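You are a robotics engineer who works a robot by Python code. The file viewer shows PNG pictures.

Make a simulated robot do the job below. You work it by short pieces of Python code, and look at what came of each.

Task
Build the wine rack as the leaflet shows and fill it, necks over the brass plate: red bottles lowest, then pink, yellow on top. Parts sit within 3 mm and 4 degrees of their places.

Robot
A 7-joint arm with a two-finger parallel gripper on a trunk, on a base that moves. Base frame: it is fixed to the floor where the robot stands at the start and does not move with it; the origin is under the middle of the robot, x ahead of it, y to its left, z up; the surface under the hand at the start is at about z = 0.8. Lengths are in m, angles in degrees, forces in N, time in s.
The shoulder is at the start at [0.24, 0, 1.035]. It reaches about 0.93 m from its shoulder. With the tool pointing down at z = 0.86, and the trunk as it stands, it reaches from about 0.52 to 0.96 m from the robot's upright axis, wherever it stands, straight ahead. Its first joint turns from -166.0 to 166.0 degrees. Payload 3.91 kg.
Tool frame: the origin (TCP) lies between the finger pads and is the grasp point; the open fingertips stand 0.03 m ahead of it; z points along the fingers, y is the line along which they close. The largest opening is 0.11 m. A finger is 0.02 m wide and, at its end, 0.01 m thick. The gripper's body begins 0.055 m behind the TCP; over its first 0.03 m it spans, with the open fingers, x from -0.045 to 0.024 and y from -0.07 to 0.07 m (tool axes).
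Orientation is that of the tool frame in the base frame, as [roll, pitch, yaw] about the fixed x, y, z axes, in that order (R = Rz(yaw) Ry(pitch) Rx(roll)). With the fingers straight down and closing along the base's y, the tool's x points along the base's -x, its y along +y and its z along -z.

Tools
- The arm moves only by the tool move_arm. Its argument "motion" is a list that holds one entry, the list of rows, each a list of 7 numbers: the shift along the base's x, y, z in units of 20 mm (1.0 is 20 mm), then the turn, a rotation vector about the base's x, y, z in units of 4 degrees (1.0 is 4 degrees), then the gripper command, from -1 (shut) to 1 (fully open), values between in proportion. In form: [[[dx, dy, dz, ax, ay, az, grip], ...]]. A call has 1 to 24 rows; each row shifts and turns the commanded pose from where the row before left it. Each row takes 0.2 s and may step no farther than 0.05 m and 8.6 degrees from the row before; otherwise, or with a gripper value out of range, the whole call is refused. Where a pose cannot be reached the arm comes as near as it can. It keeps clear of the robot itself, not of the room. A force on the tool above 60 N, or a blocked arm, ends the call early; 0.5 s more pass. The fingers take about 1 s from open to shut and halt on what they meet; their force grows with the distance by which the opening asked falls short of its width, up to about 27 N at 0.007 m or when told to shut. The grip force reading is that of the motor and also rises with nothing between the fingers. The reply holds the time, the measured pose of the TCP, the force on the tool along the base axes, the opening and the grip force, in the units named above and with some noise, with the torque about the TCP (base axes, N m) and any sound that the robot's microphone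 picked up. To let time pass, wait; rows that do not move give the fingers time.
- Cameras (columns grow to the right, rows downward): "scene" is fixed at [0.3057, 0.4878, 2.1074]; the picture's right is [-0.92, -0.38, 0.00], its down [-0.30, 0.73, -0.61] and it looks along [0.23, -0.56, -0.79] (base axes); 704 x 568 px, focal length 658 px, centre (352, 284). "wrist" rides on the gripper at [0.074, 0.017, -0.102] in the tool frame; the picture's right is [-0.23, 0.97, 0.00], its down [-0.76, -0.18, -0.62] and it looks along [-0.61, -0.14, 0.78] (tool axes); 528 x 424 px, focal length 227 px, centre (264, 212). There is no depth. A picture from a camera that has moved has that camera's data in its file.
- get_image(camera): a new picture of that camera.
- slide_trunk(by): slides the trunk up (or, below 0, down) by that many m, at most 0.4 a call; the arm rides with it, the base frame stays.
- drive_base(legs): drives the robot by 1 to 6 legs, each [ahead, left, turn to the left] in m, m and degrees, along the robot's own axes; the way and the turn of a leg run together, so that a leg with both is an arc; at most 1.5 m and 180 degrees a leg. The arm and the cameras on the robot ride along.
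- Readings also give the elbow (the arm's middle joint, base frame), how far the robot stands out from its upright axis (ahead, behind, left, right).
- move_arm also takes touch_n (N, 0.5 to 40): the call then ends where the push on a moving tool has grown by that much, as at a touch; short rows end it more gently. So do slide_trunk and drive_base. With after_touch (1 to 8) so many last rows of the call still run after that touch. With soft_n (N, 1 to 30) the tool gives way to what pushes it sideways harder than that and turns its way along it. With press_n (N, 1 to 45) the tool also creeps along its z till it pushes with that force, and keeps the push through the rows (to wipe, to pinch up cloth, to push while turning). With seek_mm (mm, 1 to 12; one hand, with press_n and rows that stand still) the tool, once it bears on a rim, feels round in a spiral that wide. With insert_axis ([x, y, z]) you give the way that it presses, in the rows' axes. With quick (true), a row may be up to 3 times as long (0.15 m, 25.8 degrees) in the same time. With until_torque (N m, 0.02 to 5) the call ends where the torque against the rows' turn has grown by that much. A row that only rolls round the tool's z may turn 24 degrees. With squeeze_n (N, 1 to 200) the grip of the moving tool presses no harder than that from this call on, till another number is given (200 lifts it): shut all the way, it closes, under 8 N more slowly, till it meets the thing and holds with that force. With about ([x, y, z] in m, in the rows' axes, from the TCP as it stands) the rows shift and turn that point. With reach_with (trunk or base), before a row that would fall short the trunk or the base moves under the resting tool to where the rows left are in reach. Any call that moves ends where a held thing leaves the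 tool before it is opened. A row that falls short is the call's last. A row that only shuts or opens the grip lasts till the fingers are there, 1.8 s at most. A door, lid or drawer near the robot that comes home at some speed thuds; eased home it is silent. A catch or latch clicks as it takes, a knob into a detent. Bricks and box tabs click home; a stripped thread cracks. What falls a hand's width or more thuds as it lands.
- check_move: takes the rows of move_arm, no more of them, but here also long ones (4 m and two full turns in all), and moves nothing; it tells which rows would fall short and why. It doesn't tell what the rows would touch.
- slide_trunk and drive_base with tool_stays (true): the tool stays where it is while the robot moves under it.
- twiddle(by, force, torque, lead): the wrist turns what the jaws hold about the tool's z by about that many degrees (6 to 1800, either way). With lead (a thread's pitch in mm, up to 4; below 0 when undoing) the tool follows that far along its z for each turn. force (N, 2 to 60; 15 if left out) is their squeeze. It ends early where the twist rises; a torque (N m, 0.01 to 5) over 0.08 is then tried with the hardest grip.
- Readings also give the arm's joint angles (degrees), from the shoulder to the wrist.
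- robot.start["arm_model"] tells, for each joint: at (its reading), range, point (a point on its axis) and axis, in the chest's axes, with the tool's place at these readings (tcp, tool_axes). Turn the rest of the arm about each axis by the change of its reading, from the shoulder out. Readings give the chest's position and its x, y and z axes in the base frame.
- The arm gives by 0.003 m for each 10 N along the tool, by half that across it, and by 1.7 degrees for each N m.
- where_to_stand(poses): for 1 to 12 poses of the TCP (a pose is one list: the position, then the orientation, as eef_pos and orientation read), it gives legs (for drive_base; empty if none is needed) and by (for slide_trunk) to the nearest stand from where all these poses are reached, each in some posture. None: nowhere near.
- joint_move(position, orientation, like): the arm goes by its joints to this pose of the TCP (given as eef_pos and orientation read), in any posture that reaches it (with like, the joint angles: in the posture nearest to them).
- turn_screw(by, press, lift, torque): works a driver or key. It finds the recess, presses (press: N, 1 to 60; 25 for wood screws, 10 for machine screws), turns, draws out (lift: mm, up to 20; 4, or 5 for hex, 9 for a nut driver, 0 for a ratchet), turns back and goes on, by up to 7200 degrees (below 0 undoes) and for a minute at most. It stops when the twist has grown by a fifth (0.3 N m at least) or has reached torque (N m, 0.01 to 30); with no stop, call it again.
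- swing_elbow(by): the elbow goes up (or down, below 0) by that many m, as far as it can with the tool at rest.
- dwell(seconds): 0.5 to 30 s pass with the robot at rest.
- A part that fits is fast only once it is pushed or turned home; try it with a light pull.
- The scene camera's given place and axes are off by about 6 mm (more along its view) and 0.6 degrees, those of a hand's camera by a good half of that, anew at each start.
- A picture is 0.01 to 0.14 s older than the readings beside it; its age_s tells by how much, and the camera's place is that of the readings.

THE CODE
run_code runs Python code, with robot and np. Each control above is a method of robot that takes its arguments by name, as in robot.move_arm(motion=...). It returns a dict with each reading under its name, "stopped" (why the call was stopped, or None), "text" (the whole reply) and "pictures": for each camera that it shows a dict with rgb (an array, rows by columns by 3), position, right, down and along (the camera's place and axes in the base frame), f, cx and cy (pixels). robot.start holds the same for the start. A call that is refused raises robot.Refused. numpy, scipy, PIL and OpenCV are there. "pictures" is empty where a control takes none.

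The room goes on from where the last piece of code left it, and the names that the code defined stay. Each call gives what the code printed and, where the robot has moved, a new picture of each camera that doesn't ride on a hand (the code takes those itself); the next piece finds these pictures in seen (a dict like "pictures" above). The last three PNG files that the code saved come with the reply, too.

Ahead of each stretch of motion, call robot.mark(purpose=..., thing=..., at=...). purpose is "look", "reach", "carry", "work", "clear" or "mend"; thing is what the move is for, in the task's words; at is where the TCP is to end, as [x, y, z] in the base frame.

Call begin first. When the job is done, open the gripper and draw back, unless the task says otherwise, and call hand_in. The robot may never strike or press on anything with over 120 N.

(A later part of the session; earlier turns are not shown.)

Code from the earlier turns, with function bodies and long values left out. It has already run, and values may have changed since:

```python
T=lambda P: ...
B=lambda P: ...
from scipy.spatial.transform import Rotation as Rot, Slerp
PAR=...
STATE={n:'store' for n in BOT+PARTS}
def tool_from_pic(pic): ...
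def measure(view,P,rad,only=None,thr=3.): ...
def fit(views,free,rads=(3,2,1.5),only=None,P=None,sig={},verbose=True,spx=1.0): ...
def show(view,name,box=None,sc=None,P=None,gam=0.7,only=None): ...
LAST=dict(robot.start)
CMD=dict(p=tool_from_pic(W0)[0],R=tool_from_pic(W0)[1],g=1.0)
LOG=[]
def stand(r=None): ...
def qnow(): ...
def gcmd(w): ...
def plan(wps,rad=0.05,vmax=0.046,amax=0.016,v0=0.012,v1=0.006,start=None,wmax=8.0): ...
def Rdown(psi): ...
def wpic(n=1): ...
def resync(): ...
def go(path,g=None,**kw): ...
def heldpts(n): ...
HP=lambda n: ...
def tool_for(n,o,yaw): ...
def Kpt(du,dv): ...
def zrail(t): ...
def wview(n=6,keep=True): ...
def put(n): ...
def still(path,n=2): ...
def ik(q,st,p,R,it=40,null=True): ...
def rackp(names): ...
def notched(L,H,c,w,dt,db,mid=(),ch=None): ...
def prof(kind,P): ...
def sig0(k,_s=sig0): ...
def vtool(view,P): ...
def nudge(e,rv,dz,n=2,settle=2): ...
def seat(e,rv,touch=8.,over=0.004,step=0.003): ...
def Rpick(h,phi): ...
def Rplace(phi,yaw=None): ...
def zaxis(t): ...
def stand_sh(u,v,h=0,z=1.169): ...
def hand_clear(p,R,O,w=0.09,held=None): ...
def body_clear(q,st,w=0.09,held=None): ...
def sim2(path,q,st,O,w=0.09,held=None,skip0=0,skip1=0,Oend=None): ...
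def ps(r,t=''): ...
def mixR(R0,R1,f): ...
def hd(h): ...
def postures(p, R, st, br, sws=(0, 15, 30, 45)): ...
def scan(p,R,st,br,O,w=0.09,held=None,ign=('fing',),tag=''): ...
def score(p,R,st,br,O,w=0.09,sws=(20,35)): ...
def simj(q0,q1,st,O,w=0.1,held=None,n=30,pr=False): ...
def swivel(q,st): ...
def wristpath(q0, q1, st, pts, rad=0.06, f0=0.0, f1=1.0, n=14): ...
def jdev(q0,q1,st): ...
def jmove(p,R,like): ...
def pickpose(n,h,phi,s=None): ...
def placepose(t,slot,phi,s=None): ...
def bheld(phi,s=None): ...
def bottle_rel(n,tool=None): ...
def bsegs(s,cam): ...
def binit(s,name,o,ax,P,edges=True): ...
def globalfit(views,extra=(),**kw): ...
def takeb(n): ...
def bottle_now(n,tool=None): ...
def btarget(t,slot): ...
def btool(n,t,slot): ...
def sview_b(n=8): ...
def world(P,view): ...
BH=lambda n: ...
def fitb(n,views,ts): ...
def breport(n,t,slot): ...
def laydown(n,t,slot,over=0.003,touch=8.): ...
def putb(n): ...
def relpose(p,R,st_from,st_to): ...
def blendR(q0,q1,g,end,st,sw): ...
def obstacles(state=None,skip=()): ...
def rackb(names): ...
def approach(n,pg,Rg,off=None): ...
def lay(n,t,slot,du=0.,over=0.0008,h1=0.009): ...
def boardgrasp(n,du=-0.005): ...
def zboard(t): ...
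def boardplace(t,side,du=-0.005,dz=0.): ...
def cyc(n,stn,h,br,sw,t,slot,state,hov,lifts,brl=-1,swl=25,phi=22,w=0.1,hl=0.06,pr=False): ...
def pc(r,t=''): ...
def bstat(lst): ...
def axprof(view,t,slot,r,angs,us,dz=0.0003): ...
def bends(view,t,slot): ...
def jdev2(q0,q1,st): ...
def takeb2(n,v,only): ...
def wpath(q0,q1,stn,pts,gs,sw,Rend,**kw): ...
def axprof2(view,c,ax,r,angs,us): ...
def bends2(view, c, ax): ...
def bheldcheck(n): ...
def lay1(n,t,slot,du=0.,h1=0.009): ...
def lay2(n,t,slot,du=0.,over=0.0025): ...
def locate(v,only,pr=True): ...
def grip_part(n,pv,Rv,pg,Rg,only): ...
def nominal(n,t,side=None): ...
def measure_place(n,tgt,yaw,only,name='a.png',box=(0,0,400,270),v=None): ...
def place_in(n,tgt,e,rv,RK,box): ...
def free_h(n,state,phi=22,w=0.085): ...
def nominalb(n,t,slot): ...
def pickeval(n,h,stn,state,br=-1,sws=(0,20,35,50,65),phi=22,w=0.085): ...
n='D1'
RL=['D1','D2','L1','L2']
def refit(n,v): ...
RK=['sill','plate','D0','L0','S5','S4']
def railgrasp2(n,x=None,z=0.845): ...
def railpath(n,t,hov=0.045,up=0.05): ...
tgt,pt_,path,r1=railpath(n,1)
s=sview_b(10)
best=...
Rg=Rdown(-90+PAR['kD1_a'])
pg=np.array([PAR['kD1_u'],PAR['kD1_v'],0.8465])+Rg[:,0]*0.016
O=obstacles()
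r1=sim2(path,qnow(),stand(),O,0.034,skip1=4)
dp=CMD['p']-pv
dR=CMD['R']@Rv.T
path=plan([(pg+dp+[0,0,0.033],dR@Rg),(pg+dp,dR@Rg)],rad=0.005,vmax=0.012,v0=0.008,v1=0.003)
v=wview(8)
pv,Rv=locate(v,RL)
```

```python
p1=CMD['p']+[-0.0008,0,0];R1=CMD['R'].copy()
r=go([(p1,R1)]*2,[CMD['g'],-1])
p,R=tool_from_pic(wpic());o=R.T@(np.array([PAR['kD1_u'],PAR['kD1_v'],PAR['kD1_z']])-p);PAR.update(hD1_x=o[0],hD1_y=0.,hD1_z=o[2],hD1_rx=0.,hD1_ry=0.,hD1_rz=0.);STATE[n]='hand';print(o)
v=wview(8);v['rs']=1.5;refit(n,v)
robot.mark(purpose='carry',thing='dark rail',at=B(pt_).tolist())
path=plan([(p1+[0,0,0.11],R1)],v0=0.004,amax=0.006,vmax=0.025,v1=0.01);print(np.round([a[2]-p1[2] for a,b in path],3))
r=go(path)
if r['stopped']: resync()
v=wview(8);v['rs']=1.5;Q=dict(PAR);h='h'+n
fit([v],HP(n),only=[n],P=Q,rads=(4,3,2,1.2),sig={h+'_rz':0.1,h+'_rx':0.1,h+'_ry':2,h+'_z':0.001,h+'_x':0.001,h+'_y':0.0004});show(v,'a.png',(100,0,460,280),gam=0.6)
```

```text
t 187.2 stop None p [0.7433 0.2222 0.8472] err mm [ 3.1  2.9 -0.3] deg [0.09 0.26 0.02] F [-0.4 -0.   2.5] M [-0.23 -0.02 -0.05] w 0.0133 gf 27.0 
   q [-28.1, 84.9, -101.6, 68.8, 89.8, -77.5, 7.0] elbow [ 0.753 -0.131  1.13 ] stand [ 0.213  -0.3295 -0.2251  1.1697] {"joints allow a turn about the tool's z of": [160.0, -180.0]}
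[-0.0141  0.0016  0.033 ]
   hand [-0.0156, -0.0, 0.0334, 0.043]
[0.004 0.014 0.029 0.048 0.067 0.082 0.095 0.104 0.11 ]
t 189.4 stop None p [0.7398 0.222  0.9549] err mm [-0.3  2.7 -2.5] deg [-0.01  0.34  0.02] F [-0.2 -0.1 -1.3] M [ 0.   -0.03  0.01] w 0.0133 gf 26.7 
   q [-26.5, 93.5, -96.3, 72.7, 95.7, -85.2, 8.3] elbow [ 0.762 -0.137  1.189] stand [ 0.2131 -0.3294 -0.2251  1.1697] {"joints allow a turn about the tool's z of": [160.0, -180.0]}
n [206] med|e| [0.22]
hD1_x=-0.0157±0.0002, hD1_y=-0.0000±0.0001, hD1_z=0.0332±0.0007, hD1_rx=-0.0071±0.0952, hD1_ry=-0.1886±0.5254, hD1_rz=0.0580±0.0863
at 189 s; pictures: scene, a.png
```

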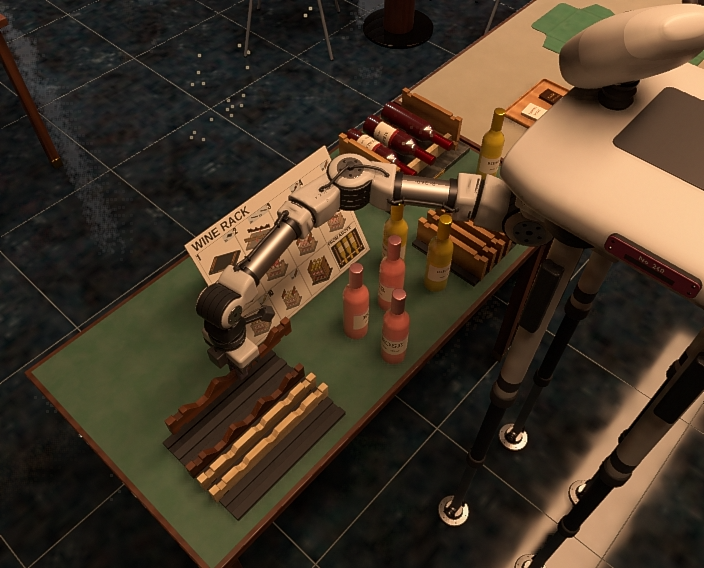

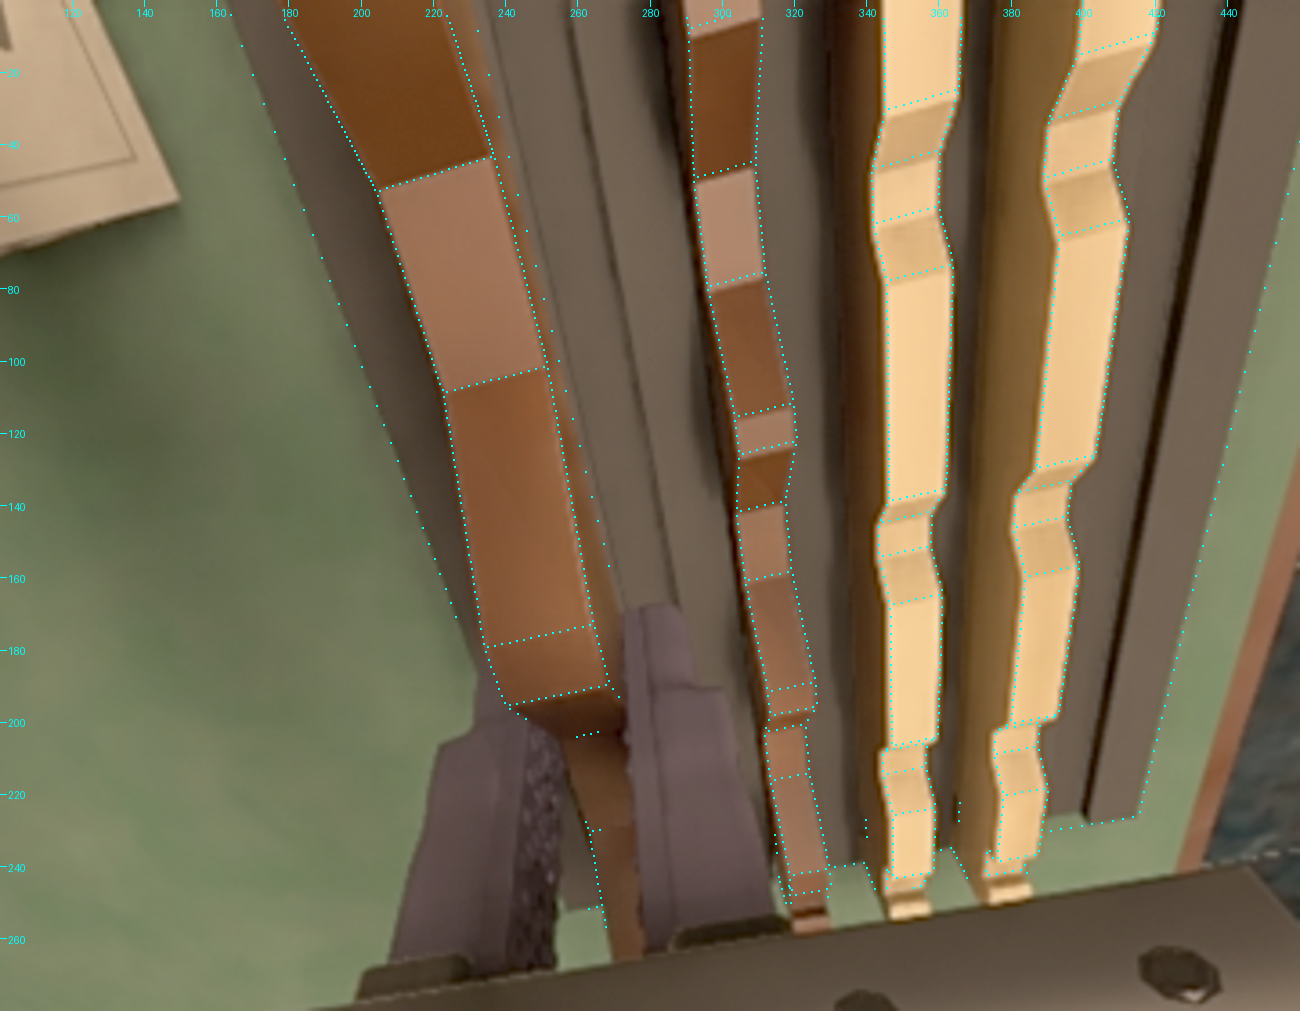

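```python
def railcarry(n,t,mid1,hov=0.027):
    tgt=Kpt(0.0775 if n[0]=='D' else -0.0775,0)+[0,0,zrail(t)];pt_,Rt=tool_for(n,tgt,PAR['K_a']);O=obstacles();held=heldpts(n)
    p,R=tool_from_pic(wpic());dp=(CMD['p']-p)*[0.3,0.3,1];dR=CMD['R']@R.T;zc=pt_[2]+0.085
    c=np.array([0.87,-0.56,zc]) if n[0]=='D' else np.array([0.86,-0.45,zc])
    A=plan([(np.array(a),CMD['R']) for a in mid1]+[(c,dR@Rt)],rad=0.12,v0=0.005,v1=0.012,vmax=0.044,amax=0.012)
    Bp=still(plan([(pt_+dp+[0,0,0.075],dR@Rt),(pt_+dp+[0,0,hov],dR@Rt)],start=A[-1],rad=0.05,v0=0.008,v1=0.003,vmax=0.04,amax=0.012),2)
    r1=sim2(A+Bp,qnow(),stand(),O,0.014,held,skip1=6);ps(r1,f'{len(A)} {len(Bp)}');print([hand_clear(a-dp,b,O,0.014,held)[::2] for a,b in A+Bp])
    return tgt,pt_,A,Bp,r1
tgt,pt_,A,Bp,r1=railcarry(n,1,[(0.825,0.10,1.02)])
assert len(A)<=23 and r1['worst'][0]>0.035
r=go(A)
if r['stopped']: resync()
else:
    r=go(Bp)
    if r['stopped']: resync()
    else: v,e,rv=measure_place(n,tgt,PAR['K_a'],RK,box=(0,0,528,300))
```

```text
23 12 {'q': [54.0, 91.0, -90.0, 58.0, 91.0, -90.0, -85.0], 'worst': (0.049, 'palm', 'Y2', 13), 'self': (0.072, 'upper', 'self', 21), 'err': np.float64(0.0), 'dq': 10, 'n': 35, 'lim': 21}
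[(0.084, 'D2'), (0.096, 'D2'), (0.101, 'P2'), (0.091, 'P2'), (0.085, 'leaf'), (0.078, 'leaf'), (0.073, 'leaf'), (0.07, 'leaf'), (0.068, 'leaf'), (0.066, 'Y2'), (0.062, 'Y2'), (0.062, 'leaf'), (0.05, 'Y2'), (0.047, 'Y2'), (0.049, 'Y2'), (0.055, 'Y2'), (0.062, 'leaf'), (0.06, 'leaf'), (0.06, 'leaf'), (0.065, 'S4'), (0.065, 'S4'), (0.066, 'S4'), (0.066, 'S4'), (0.065, 'S4'), (0.064, 'S4'), (0.063, 'S4'), (0.062, 'S5'), (0.06, 'S4'), (0.057, 'S5'), (0.043, 'S5'), (0.026, 'S4'), (0.015, 'S5'), (0.01, 'S5'), (0.01, 'S5'), (0.01, 'S5')]
t 194.3 stop None p [ 0.8711 -0.5595  1.0286] err mm [ 1.1  0.5 -3.3] deg [-0.15  0.36  0.3 ] F [-0.8 -0.7 -1.3] M [-0.01 -0.03  0.  ] w 0.0133 gf 27.2 
   q [82.8, 96.0, -84.4, 107.6, 97.4, -93.6, -64.8] elbow [ 0.534 -0.681  1.208] stand [ 0.2151 -0.3292 -0.2251  1.1671] {"joints allow a turn about the tool's z of": [240.0, -100.0]}
t 196.8 stop None p [ 1.0547 -0.6053  0.975 ] err mm [-1.1  2.9 -1.5] deg [-0.02 -0.04 -0.16] F [-0.6  0.3 -0.7] M [ 0.03  0.01 -0.01] w 0.0133 gf 26.6 
   q [53.9, 91.0, -90.0, 58.8, 90.9, -90.2, -84.9] elbow [ 0.691 -0.602  1.176] stand [ 0.2129 -0.3285 -0.2251  1.1702] {'mean force': [0.53, 0.27, -0.56], "joints allow a turn about the tool's z of": [260.0, -80.0]}
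D1 off mm [-0.7  2.1 28.3] deg [-0.01 -0.38 -0.21]
   hand [-0.0156, -0.0001, 0.0332, 0.0758] seen off mm [-0.2  1.1 27.9] deg [-0.02 -0.38 -0.21]
at 197 s; pictures: scene, a.png
```

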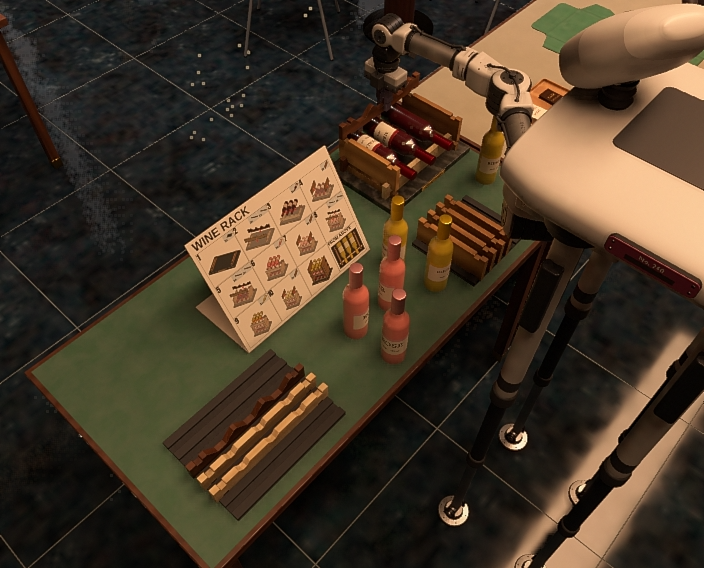

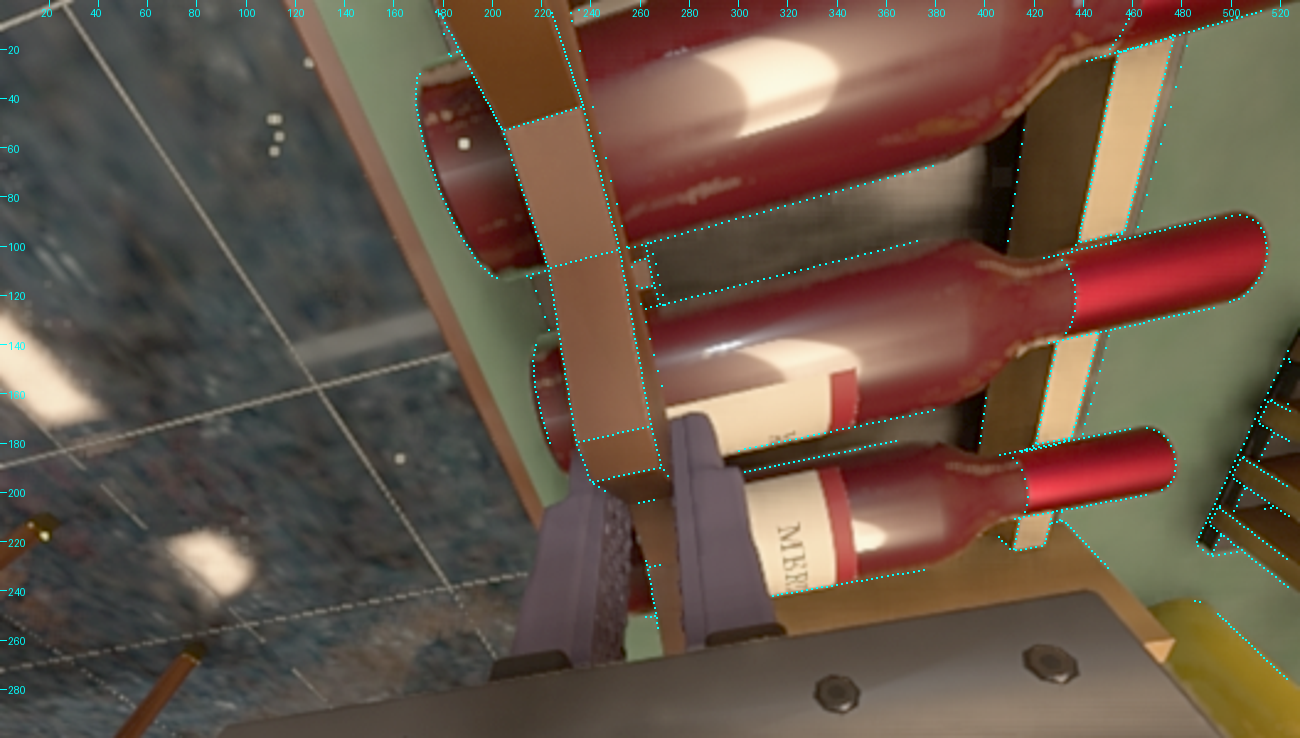

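```python
for b,sl in(('R1',0),('R2',1),('R3',-1)):
    u_=PAR[f'k{b}_u'];nominalb(b,0,sl);PAR[f'k{b}_u']=u_
fit([v],['kR1_u','kR2_u','kR3_u'],only=['R1','R2','R3'],rads=(2.5,1.5,1),verbose=False);bstat([('R2',0,1),('R1',0,0),('R3',0,-1)])
RK=['sill','plate','D0','L0','S5','S4','R1','R2','R3']
v,e,rv=measure_place(n,tgt,PAR['K_a'],RK,box=(0,0,528,300),v=v)
s=sview_b(16);Q=dict(PAR);fit([s],['kS4_u','kS4_v','kS5_u','kS5_v','hD1_x','hD1_y'],only=['S4','S5','D1'],P=Q,rads=(1,0.7,0.5),sig={'hD1_y':0.003,'hD1_x':0.003});print({k:round(PAR[k],4) for k in['kS4_u','kS4_v','kS5_u','kS5_v','hD1_x','hD1_y']})
show(s,'b.png',(325,60,475,200),gam=0.6)
```

```text
R2 [1.6 0.  0.3] -0.26 0.0
R1 [0.2 0.  0.3] -0.26 0.0
R3 [2.2 0.  0.3] -0.26 0.0
D1 off mm [-0.7  2.1 28.3] deg [-0.01 -0.38 -0.24]
   hand [-0.0156, -0.0001, 0.0331, 0.1016] seen off mm [-0.1  1.2 28. ] deg [-0.02 -0.38 -0.24]
n [210] med|e| [0.14]
kS4_u=0.9798±0.0010, kS4_v=-0.4564±0.0006, kS5_u=0.9789±0.0011, kS5_v=-0.7255±0.0008, hD1_x=-0.0145±0.0010, hD1_y=-0.0005±0.0008
{'kS4_u': np.float64(0.9789), 'kS4_v': np.float64(-0.4564), 'kS5_u': np.float64(0.9777), 'kS5_v': np.float64(-0.7264), 'hD1_x': -0.0156, 'hD1_y': -0.0001}
at 197 s; pictures: a.png, b.png
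```

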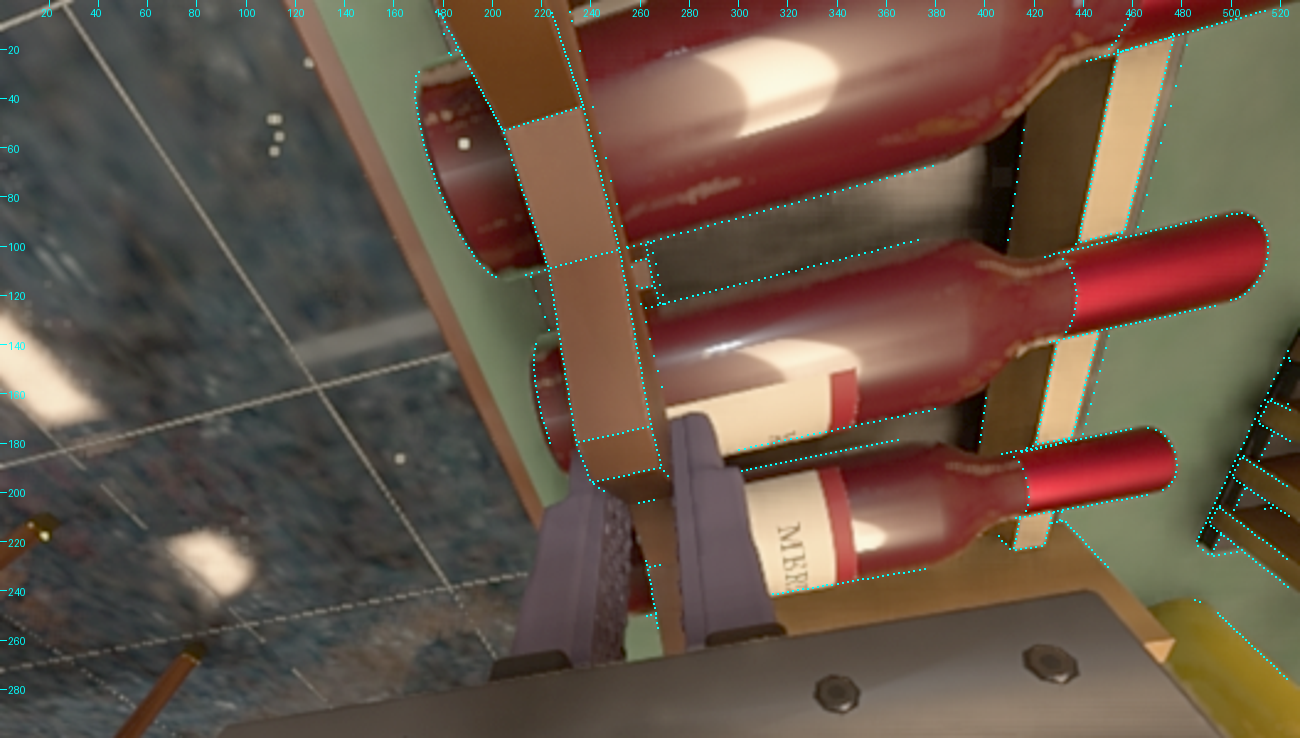

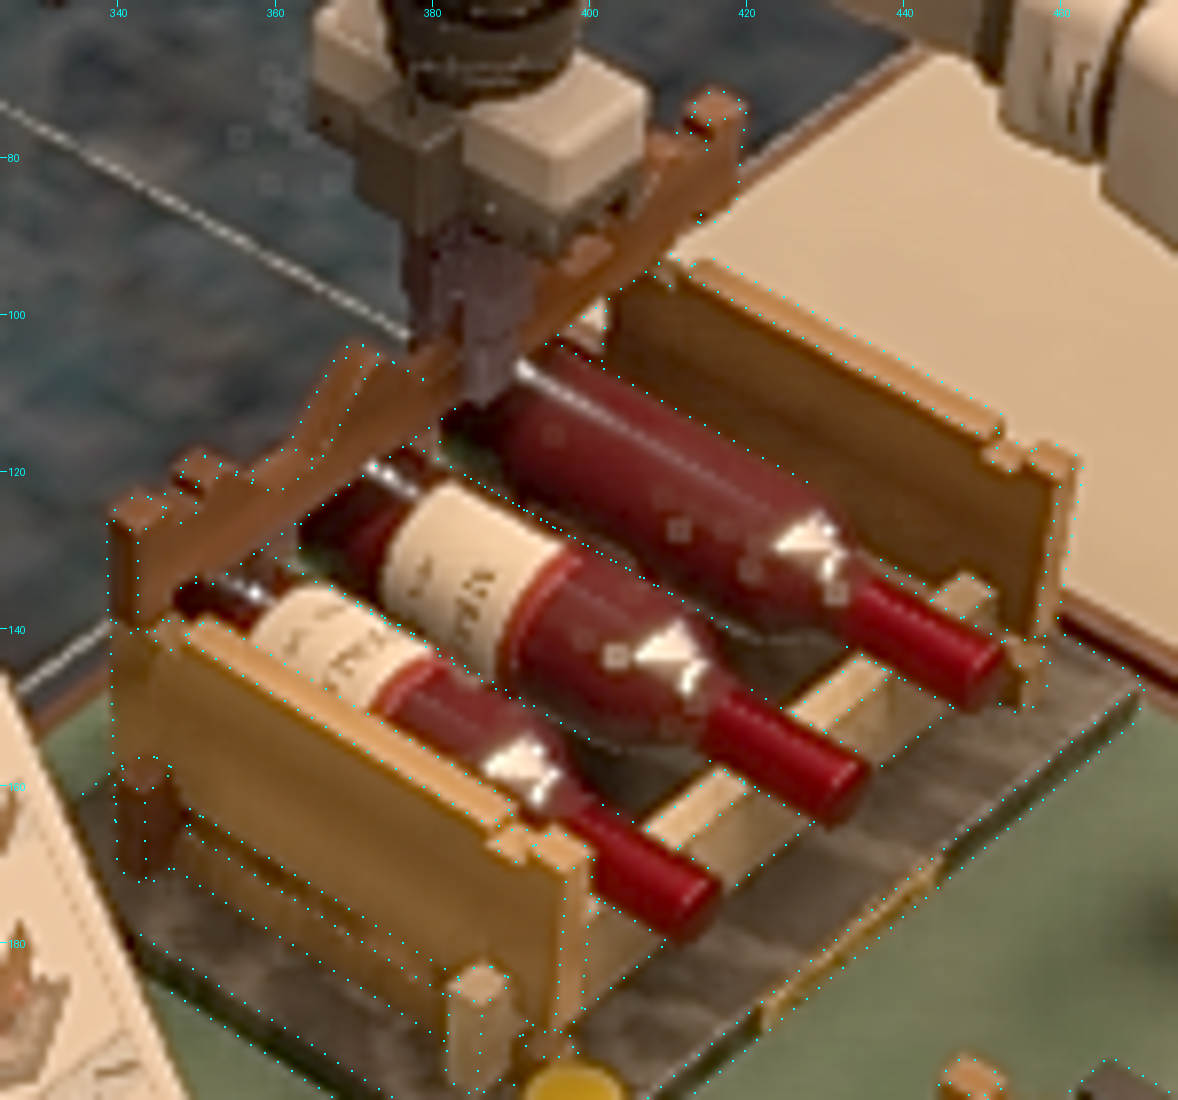

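```python
v,e,rv=place_in(n,tgt,e,rv,RK,(0,0,528,300))
```

```text
t 197.9 stop None p [ 1.0557 -0.6089  0.9662] err mm [-0.3  0.6 -1.7] deg [-0.29 -0.04  0.04] F [-0.1  0.4 -0.4] M [-0.01 -0.   -0.03] w 0.0133 gf 26.7 
   q [53.5, 90.4, -90.4, 58.1, 90.2, -90.0, -85.7] elbow [ 0.694 -0.598  1.171] stand [ 0.2129 -0.3285 -0.2305  1.1702] {"joints allow a turn about the tool's z of": [260.0, -80.0]}
D1 off mm [-0.  -1.6 19.5] deg [-0.27 -0.    0.19]
   hand [-0.0156, -0.0001, 0.0331, 0.1146] seen off mm [-0.  -0.9 19.9] deg [-0.26  0.01  0.19]
t 200.5 stop stopped in row 10: the force on the tool changed by as much as was asked; the commanded pose now lies on the row's line, as far along as the tool got p [ 1.0565 -0.6068  0.9467] err mm [0.4 1.6 1.8] deg [-0.41 -0.28  0.06] F [-0.2 -0.3  0.8] M [-0.02  0.02 -0.01] w 0.0133 gf 26.4 
   q [53.7, 88.6, -90.4, 58.3, 88.9, -88.8, -85.4] elbow [ 0.694 -0.6    1.158] stand [ 0.2128 -0.3285 -0.2251  1.1701] {"joints allow a turn about the tool's z of": [250.0, -80.0], 'stopped in row 10': "the force on the tool changed by as much as was asked; the commanded pose now lies on the row's line, as far along as the tool got"}
D1 off mm [0.9 0.5 0.1] deg [-0.12 -0.24 -0.01]
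   hand [-0.0156, -0.0001, 0.033, 0.1484] seen off mm [-0.1  0.2  0.9] deg [-0.11 -0.22 -0.01]
at 200 s; pictures: scene, a.png, b.png
```

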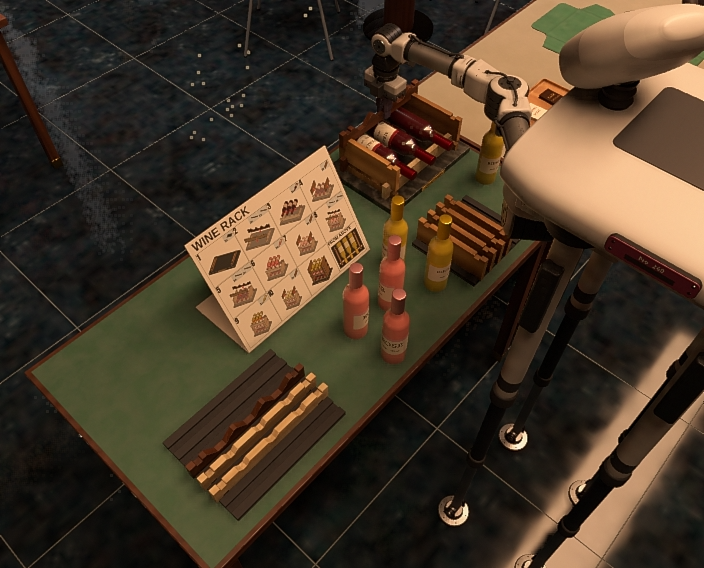

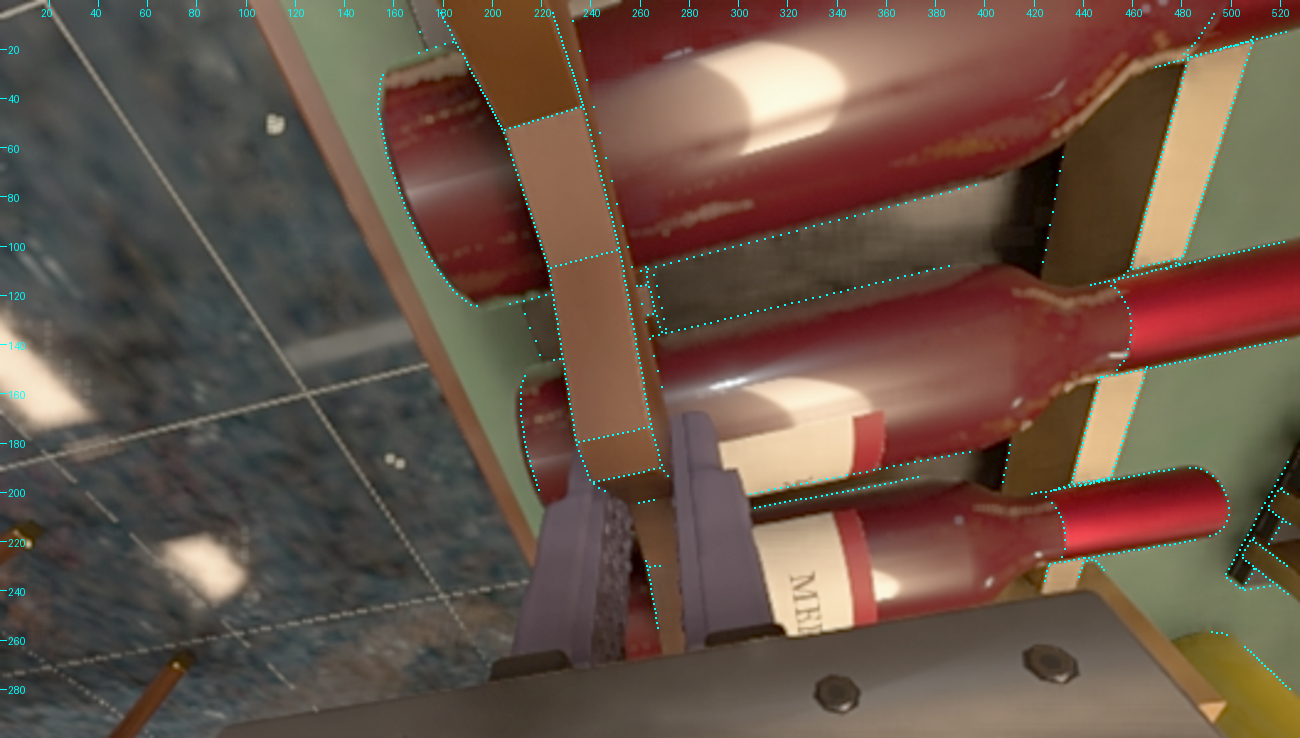

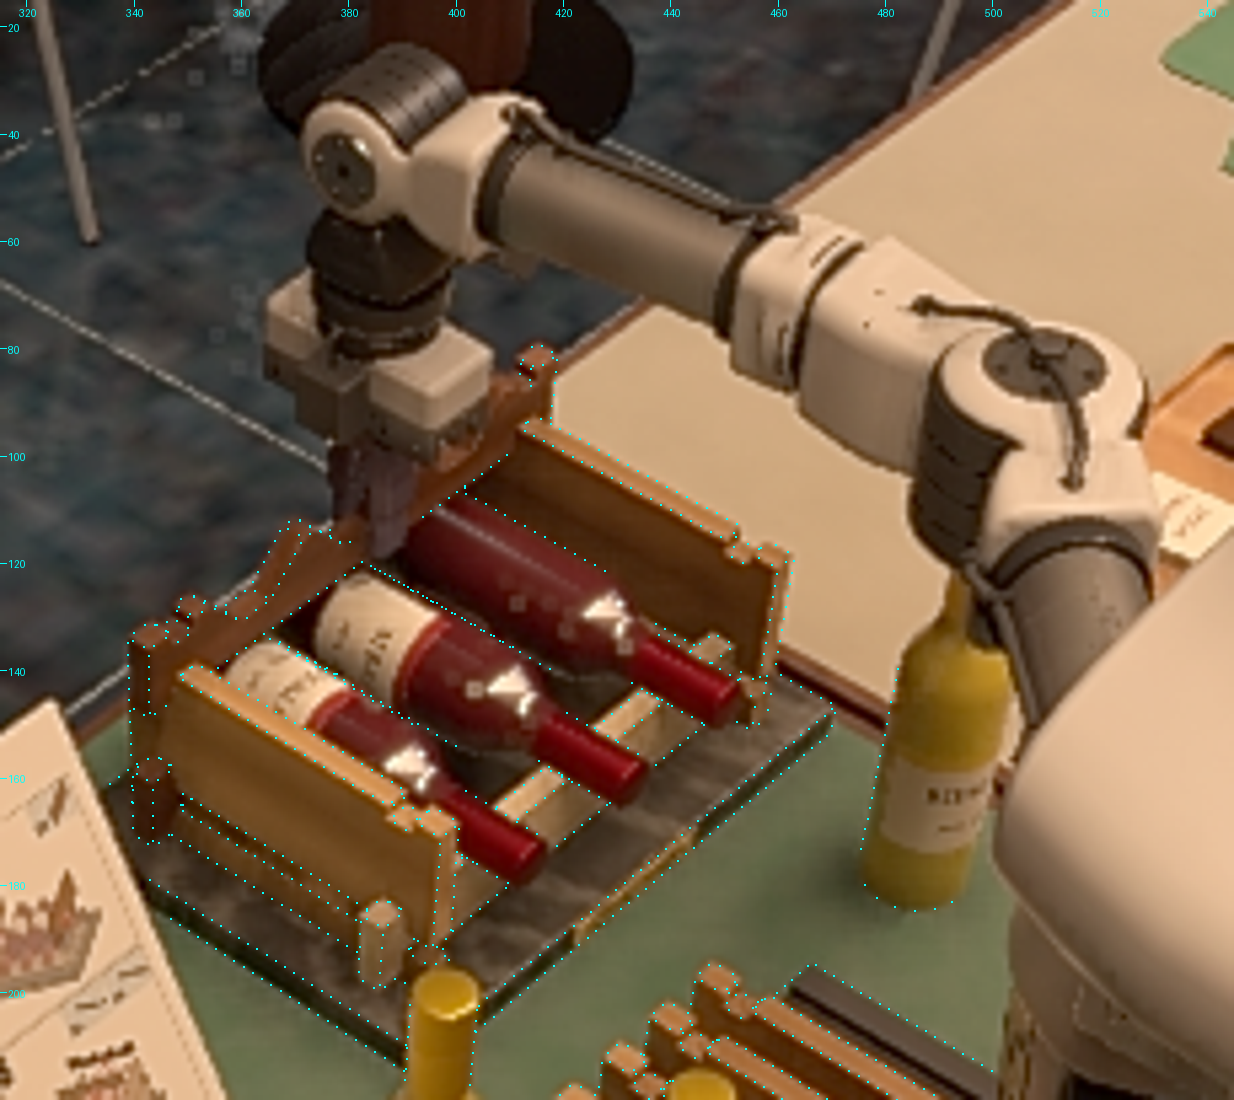

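```python
put(n);nominal('D1',1);O=obstacles();p1=CMD['p'].copy();R0=CMD['R'].copy()
n='L1';pg,Rg=railgrasp2(n,0.028,0.8535);dp=np.array([0.001,-0.001,0.001])
for am in(0.016,0.02,0.025,0.03):
    path=plan([(p1+[0,0,0.075],R0),(np.array([0.88,-0.33,1.06]),Rg),(np.array([0.775,-0.02,1.04]),Rg),(pg+dp+[0,0,0.085],Rg),(pg+dp+[0,0,0.04],Rg)],rad=[0.04,0.1,0.1,0.045],v0=0.012,v1=0.005,vmax=0.0495,amax=am)
    if len(path)<=24: break
r1=sim2(path,qnow(),stand(),O,0.024,skip0=2,skip1=2);ps(r1,am);print([hand_clear(a,b,O,0.024)[::2] for a,b in path])
assert r1['worst'][0]>0.028 and len(path)<=24
robot.mark(purpose='clear',thing='dark rail',at=B(p1+[0,0,0.06]).tolist())
r=go([(p1,R0)],gcmd(0.024))
robot.mark(purpose='reach',thing='light rail',at=B(pg).tolist())
r=go(path)
v=wview(8);pv,Rv=locate(v,['D2','L1','L2']);print('seen off grasp',((pv-pg)*1e3).round(1),np.degrees(Rot.from_matrix(Rv@Rg.T).as_rotvec()).round(2))
show(v,'a.png',(60,0,460,280),gam=0.6);s=sview_b(8);show(s,'b.png',(315,55,485,210),gam=0.7)
```

```text
0.025 {'q': [-32.0, 91.0, -101.0, 84.0, 92.0, -79.0, 25.0], 'worst': (0.044, 'fing', 'D1', 2), 'self': (0.097, 'upper', 'self', 5), 'err': np.float64(0.0), 'dq': 11, 'n': 24, 'lim': 19}
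[(0.005, 'D1'), (0.023, 'D1'), (0.044, 'D1'), (0.055, 'D1'), (0.074, 'D1'), (0.089, 'S4'), (0.082, 'leaf'), (0.053, 'leaf'), (0.052, 'leaf'), (0.064, 'leaf'), (0.075, 'Y2'), (0.088, 'leaf'), (0.081, 'P2'), (0.069, 'P2'), (0.058, 'P2'), (0.059, 'P2'), (0.08, 'P2'), (0.077, 'P2'), (0.093, 'P2'), (0.094, 'L2'), (0.078, 'L2'), (0.054, 'L1'), (0.031, 'L1'), (0.02, 'L1')]
t 202.0 stop None p [ 1.055  -0.607   0.9502] err mm [-1.1  1.5  4.5] deg [-0.4  -0.13  0.09] F [ 0.1 -0.1 -0.2] M [ 0.03  0.   -0.02] w 0.0238 gf 0.1 
   q [53.6, 88.7, -90.2, 58.1, 88.9, -89.1, -85.5] elbow [ 0.696 -0.599  1.161] stand [ 0.2129 -0.3285 -0.2251  1.1702] {'mean force': [-0.08, 0.37, 0.37], "joints allow a turn about the tool's z of": [250.0, -80.0]}
t 207.7 stop None p [0.6226 0.224  0.8954] err mm [ 0.2 -0.   0.9] deg [-0.38 -0.28 -0.02] F [0.3 0.  0.4] M [ 0.02 -0.03 -0.04] w 0.0238 gf 0.2 
   q [-31.9, 90.7, -100.9, 84.0, 91.9, -79.5, 25.6] elbow [ 0.743 -0.113  1.169] stand [ 0.2129 -0.3285 -0.2251  1.1702] {"joints allow a turn about the tool's z of": [150.0, -190.0]}
view off [-0.8, -1.41, 1.04, -0.02, 0.01, 0.11]
seen off grasp [ 0.3 -2.4 42.9] [-0.4  -0.26  0.1 ]
at 208 s; pictures: scene, a.png, b.png
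```

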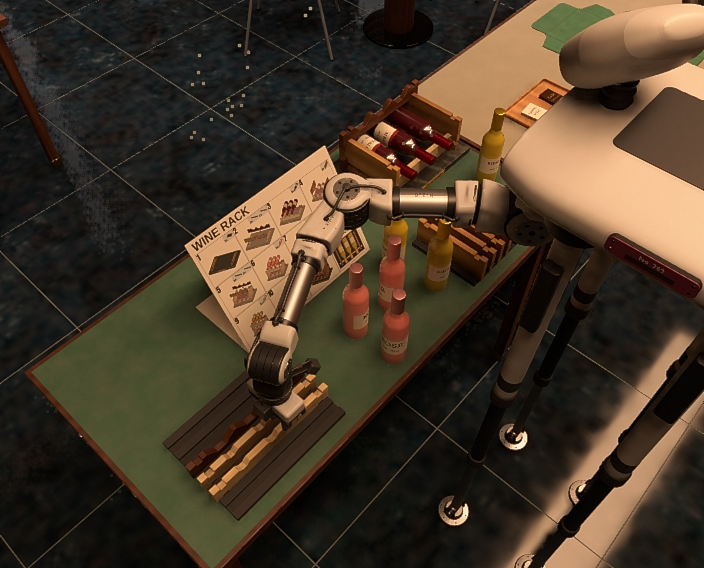

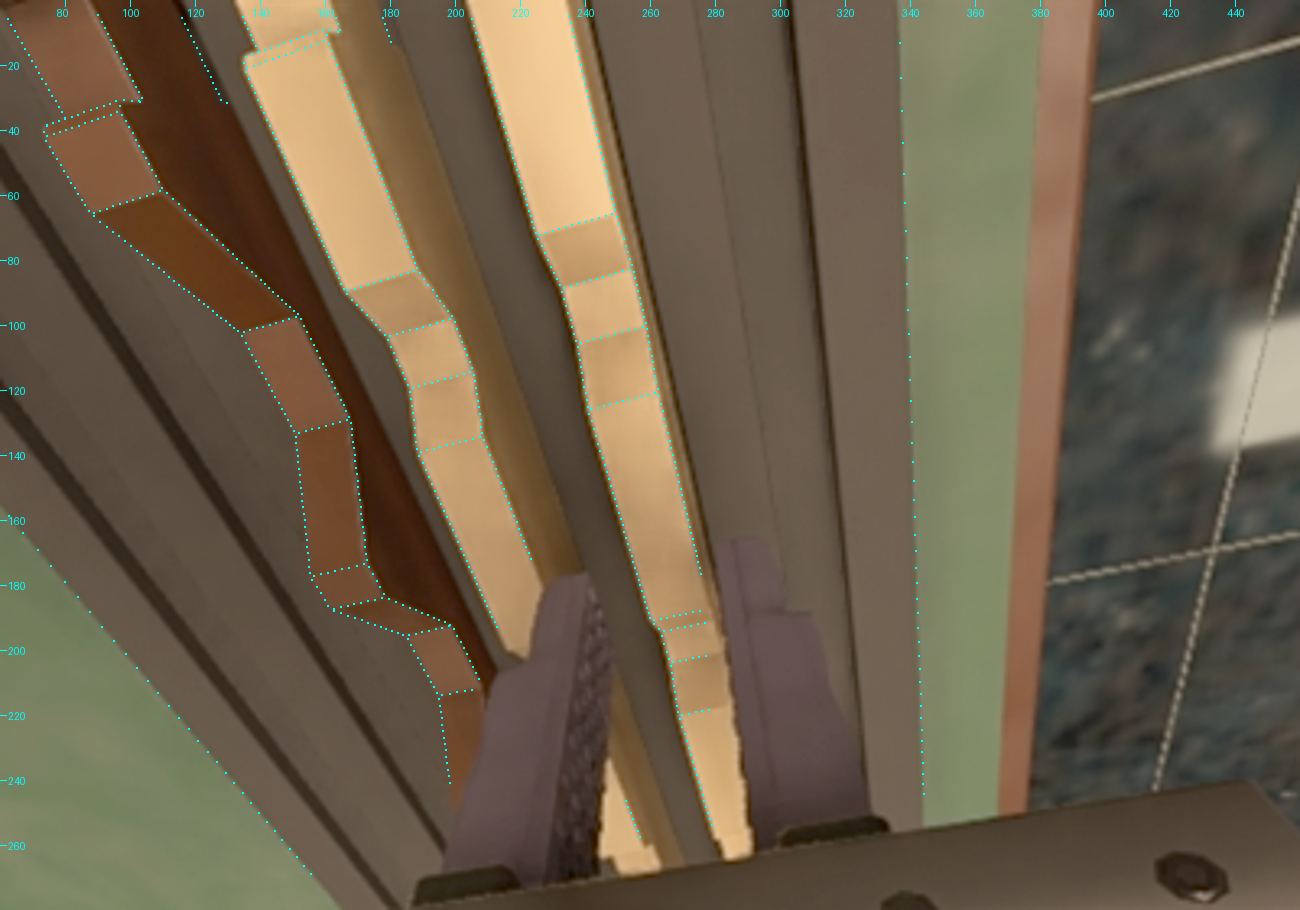

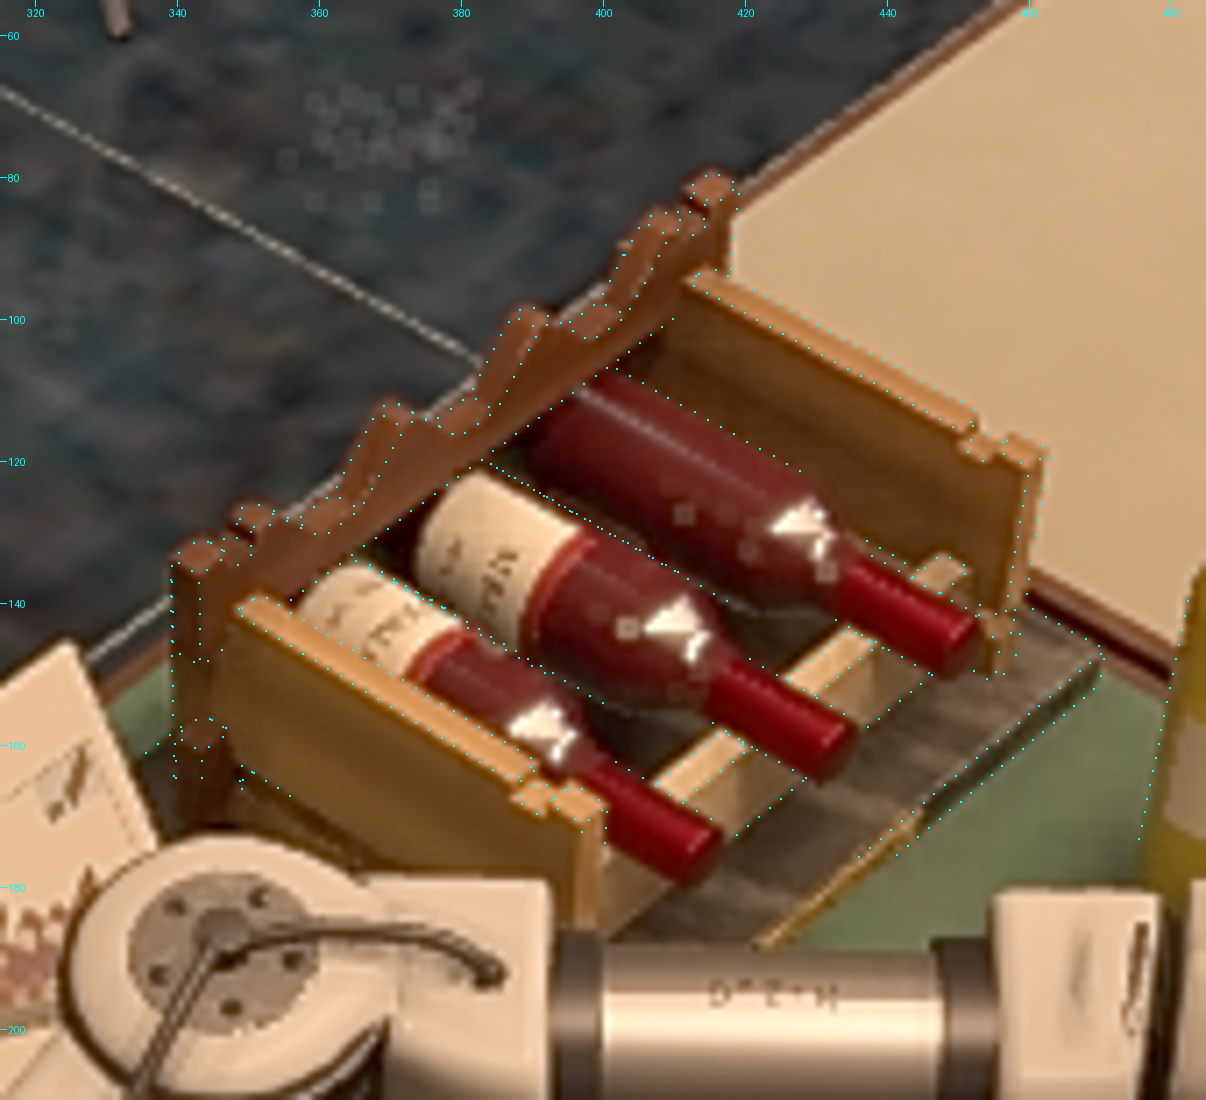

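```python
pg,Rg=railgrasp2(n,0.028,0.8515)
v=grip_part(n,pv,Rv,pg,Rg,['D2','L2']);refit(n,v);show(v,'a.png',(60,0,460,280),gam=0.6)
assert 0.012<LAST['gripper_width']<0.015
def railcarry2(n,t,hov=0.027):
    tgt=Kpt(0.0775 if n[0]=='D' else -0.0775,0)+[0,0,zrail(t)];pt_,Rt=tool_for(n,tgt,PAR['K_a']);O=obstacles();held=heldpts(n)
    p,R=tool_from_pic(wpic());dp=(CMD['p']-p)*[0.3,0.3,1];dR=CMD['R']@R.T;zc=pt_[2]+0.085;p0=CMD['p'].copy()
    A=[(p0+[0,0,z],CMD['R']) for z in(0.003,0.01,0.021)]
    A+=plan([(p0+[0,0,0.11],CMD['R']),(np.array([0.80,0.15,1.02]),CMD['R']),(np.array([0.838,-0.12,max(1.045,zc-0.03)]),CMD['R'])],start=A[-1],rad=[0.06,0.08],v0=0.024,v1=0.02,vmax=0.044,amax=0.01)
    c=np.array([0.87,-0.56,zc]) if n[0]=='D' else np.array([0.86,-0.47,zc])
    Bp=plan([(c,dR@Rt),(pt_+dp+[0,0,0.075],dR@Rt),(pt_+dp+[0,0,hov],dR@Rt)],start=A[-1],rad=[0.1,0.045],v0=0.008,v1=0.003,vmax=0.044,amax=0.012);Bp=still(Bp,min(2,24-len(Bp)))
    r1=sim2(A+Bp,qnow(),stand(),O,0.014,held,skip0=6,skip1=6);ps(r1,f'{len(A)} {len(Bp)}');print([hand_clear(a-dp,b,O,0.014,held)[::2] for a,b in A+Bp])
    return tgt,pt_,A,Bp,r1
tgt,pt_,A,Bp,r1=railcarry2(n,1)
```

```text
t 208.8 stop None p [0.6231 0.2269 0.8502] err mm [1.  0.4 0.6] deg [-0.42 -0.12  0.23] F [ 0.7  0.5 -0.3] M [0.03 0.02 0.  ] w 0.0238 gf 0.0 
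   q [-33.0, 87.0, -103.7, 81.3, 89.3, -75.9, 24.7] elbow [ 0.739 -0.109  1.142] stand [ 0.2129 -0.3285 -0.2305  1.1702] {"joints allow a turn about the tool's z of": [140.0, -190.0]}
off grasp [ 1.7  1.9 -1.3]
t 209.6 stop None p [0.623  0.2268 0.8503] err mm [0.9 0.4 0.8] deg [-0.41 -0.14  0.24] F [ 0.8 -0.   0.8] M [-0.06 -0.02 -0.02] w 0.0137 gf 26.8 
   q [-33.0, 87.0, -103.7, 81.3, 89.2, -75.9, 24.7] elbow [ 0.735 -0.106  1.139] stand [ 0.2129 -0.3285 -0.2251  1.1702] {'mean force': [-0.13, -0.14, 0.14], "joints allow a turn about the tool's z of": [140.0, -190.0]}
in hand [-0.0262  0.0015  0.0443]
   hand [-0.0271, -0.0001, 0.0443, 0.0033] view [-0.5, -0.8, -0.4]
   hand [-0.0271, -0.0001, 0.0443, 0.0112]
19 19 {'q': [81.0, 91.0, -88.0, 96.0, 91.0, -92.0, -74.0], 'worst': (0.046, 'elbow', 'P2', 0), 'self': (0.076, 'upper', 'self', 29), 'err': np.float64(0.0), 'dq': 7, 'n': 38, 'lim': 20}
[(0.006, 'table'), (0.013, 'L2'), (0.013, 'L2'), (0.018, 'L2'), (0.03, 'L2'), (0.053, 'L2'), (0.077, 'L2'), (0.091, 'D2'), (0.095, 'P2'), (0.093, 'P2'), (0.09, 'P2'), (0.089, 'P2'), (0.09, 'leaf'), (0.087, 'P2'), (0.081, 'P2'), (0.083, 'leaf'), (0.077, 'Y2'), (0.071, 'Y2'), (0.068, 'Y2'), (0.066, 'Y2'), (0.064, 'Y2'), (0.066, 'Y2'), (0.069, 'Y2'), (0.065, 'Y2'), (0.066, 'Y2'), (0.068, 'leaf'), (0.069, 'leaf'), (0.065, 'leaf'), (0.059, 'leaf'), (0.065, 'leaf'), (0.063, 'S4'), (0.058, 'S5'), (0.044, 'S5'), (0.026, 'S5'), (0.015, 'S5'), (0.009, 'S5'), (0.009, 'S5'), (0.009, 'S5')]
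at 210 s; pictures: scene, a.png
```

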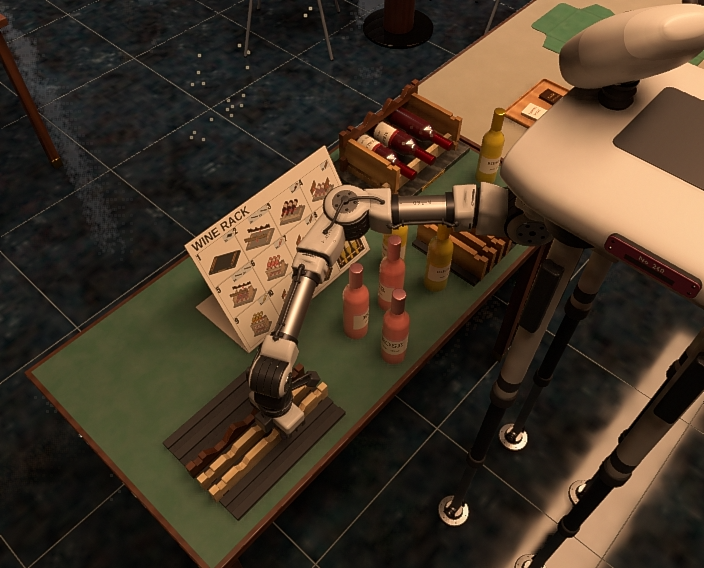

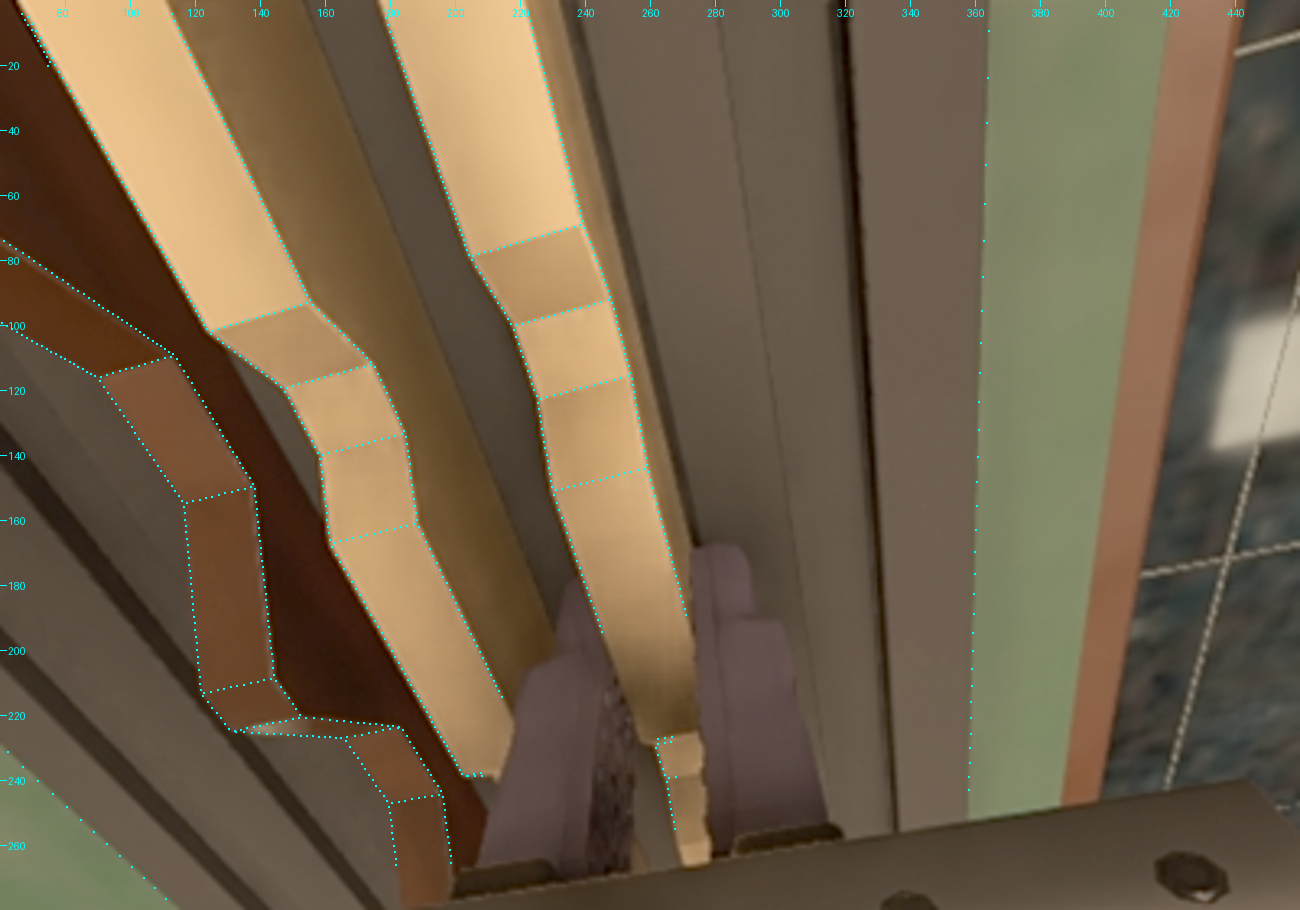

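```python
robot.mark(purpose='carry',thing='light rail',at=B(pt_).tolist())
RK=['sill','plate','D0','L0','S5','S4','R1','R2','R3','D1']
r=go(A)
if r['stopped']: resync()
else:
    r=go(Bp)
    if r['stopped']: resync()
    else: v,e,rv=measure_place(n,tgt,PAR['K_a'],RK,box=(0,0,528,300))
```

```text
t 213.8 stop None p [ 0.8399 -0.1185  1.0448] err mm [ 1.9  1.5 -0.2] deg [-0.46 -0.19  0.29] F [-0.1 -1.  -0.8] M [-0.04  0.01 -0.03] w 0.0137 gf 27.3 
   q [29.7, 101.8, -84.9, 114.7, 103.0, -89.6, -4.7] elbow [ 0.775 -0.474  1.244] stand [ 0.2134 -0.3289 -0.2251  1.1705] {"joints allow a turn about the tool's z of": [180.0, -170.0]}
t 217.7 stop None p [ 0.9003 -0.6163  0.9857] err mm [0.  2.  1.6] deg [-0.44 -0.07  0.29] F [ 0.2  0.5 -0.9] M [-0.05 -0.01  0.04] w 0.0137 gf 27.1 
   q [80.7, 91.6, -88.0, 96.5, 91.8, -92.0, -74.2] elbow [ 0.548 -0.681  1.174] stand [ 0.2141 -0.3289 -0.2251  1.1674] {'mean force': [0.31, -0.36, -1.4], "joints allow a turn about the tool's z of": [250.0, -90.0]}
L1 off mm [-0.4  1.8 28. ] deg [-0.03  0.07  0.05]
   hand [-0.0271, -0.0001, 0.0441, 0.0061] seen off mm [-1.   1.4 27.1] deg [-0.02  0.09  0.06]
at 218 s; pictures: scene, a.png
```

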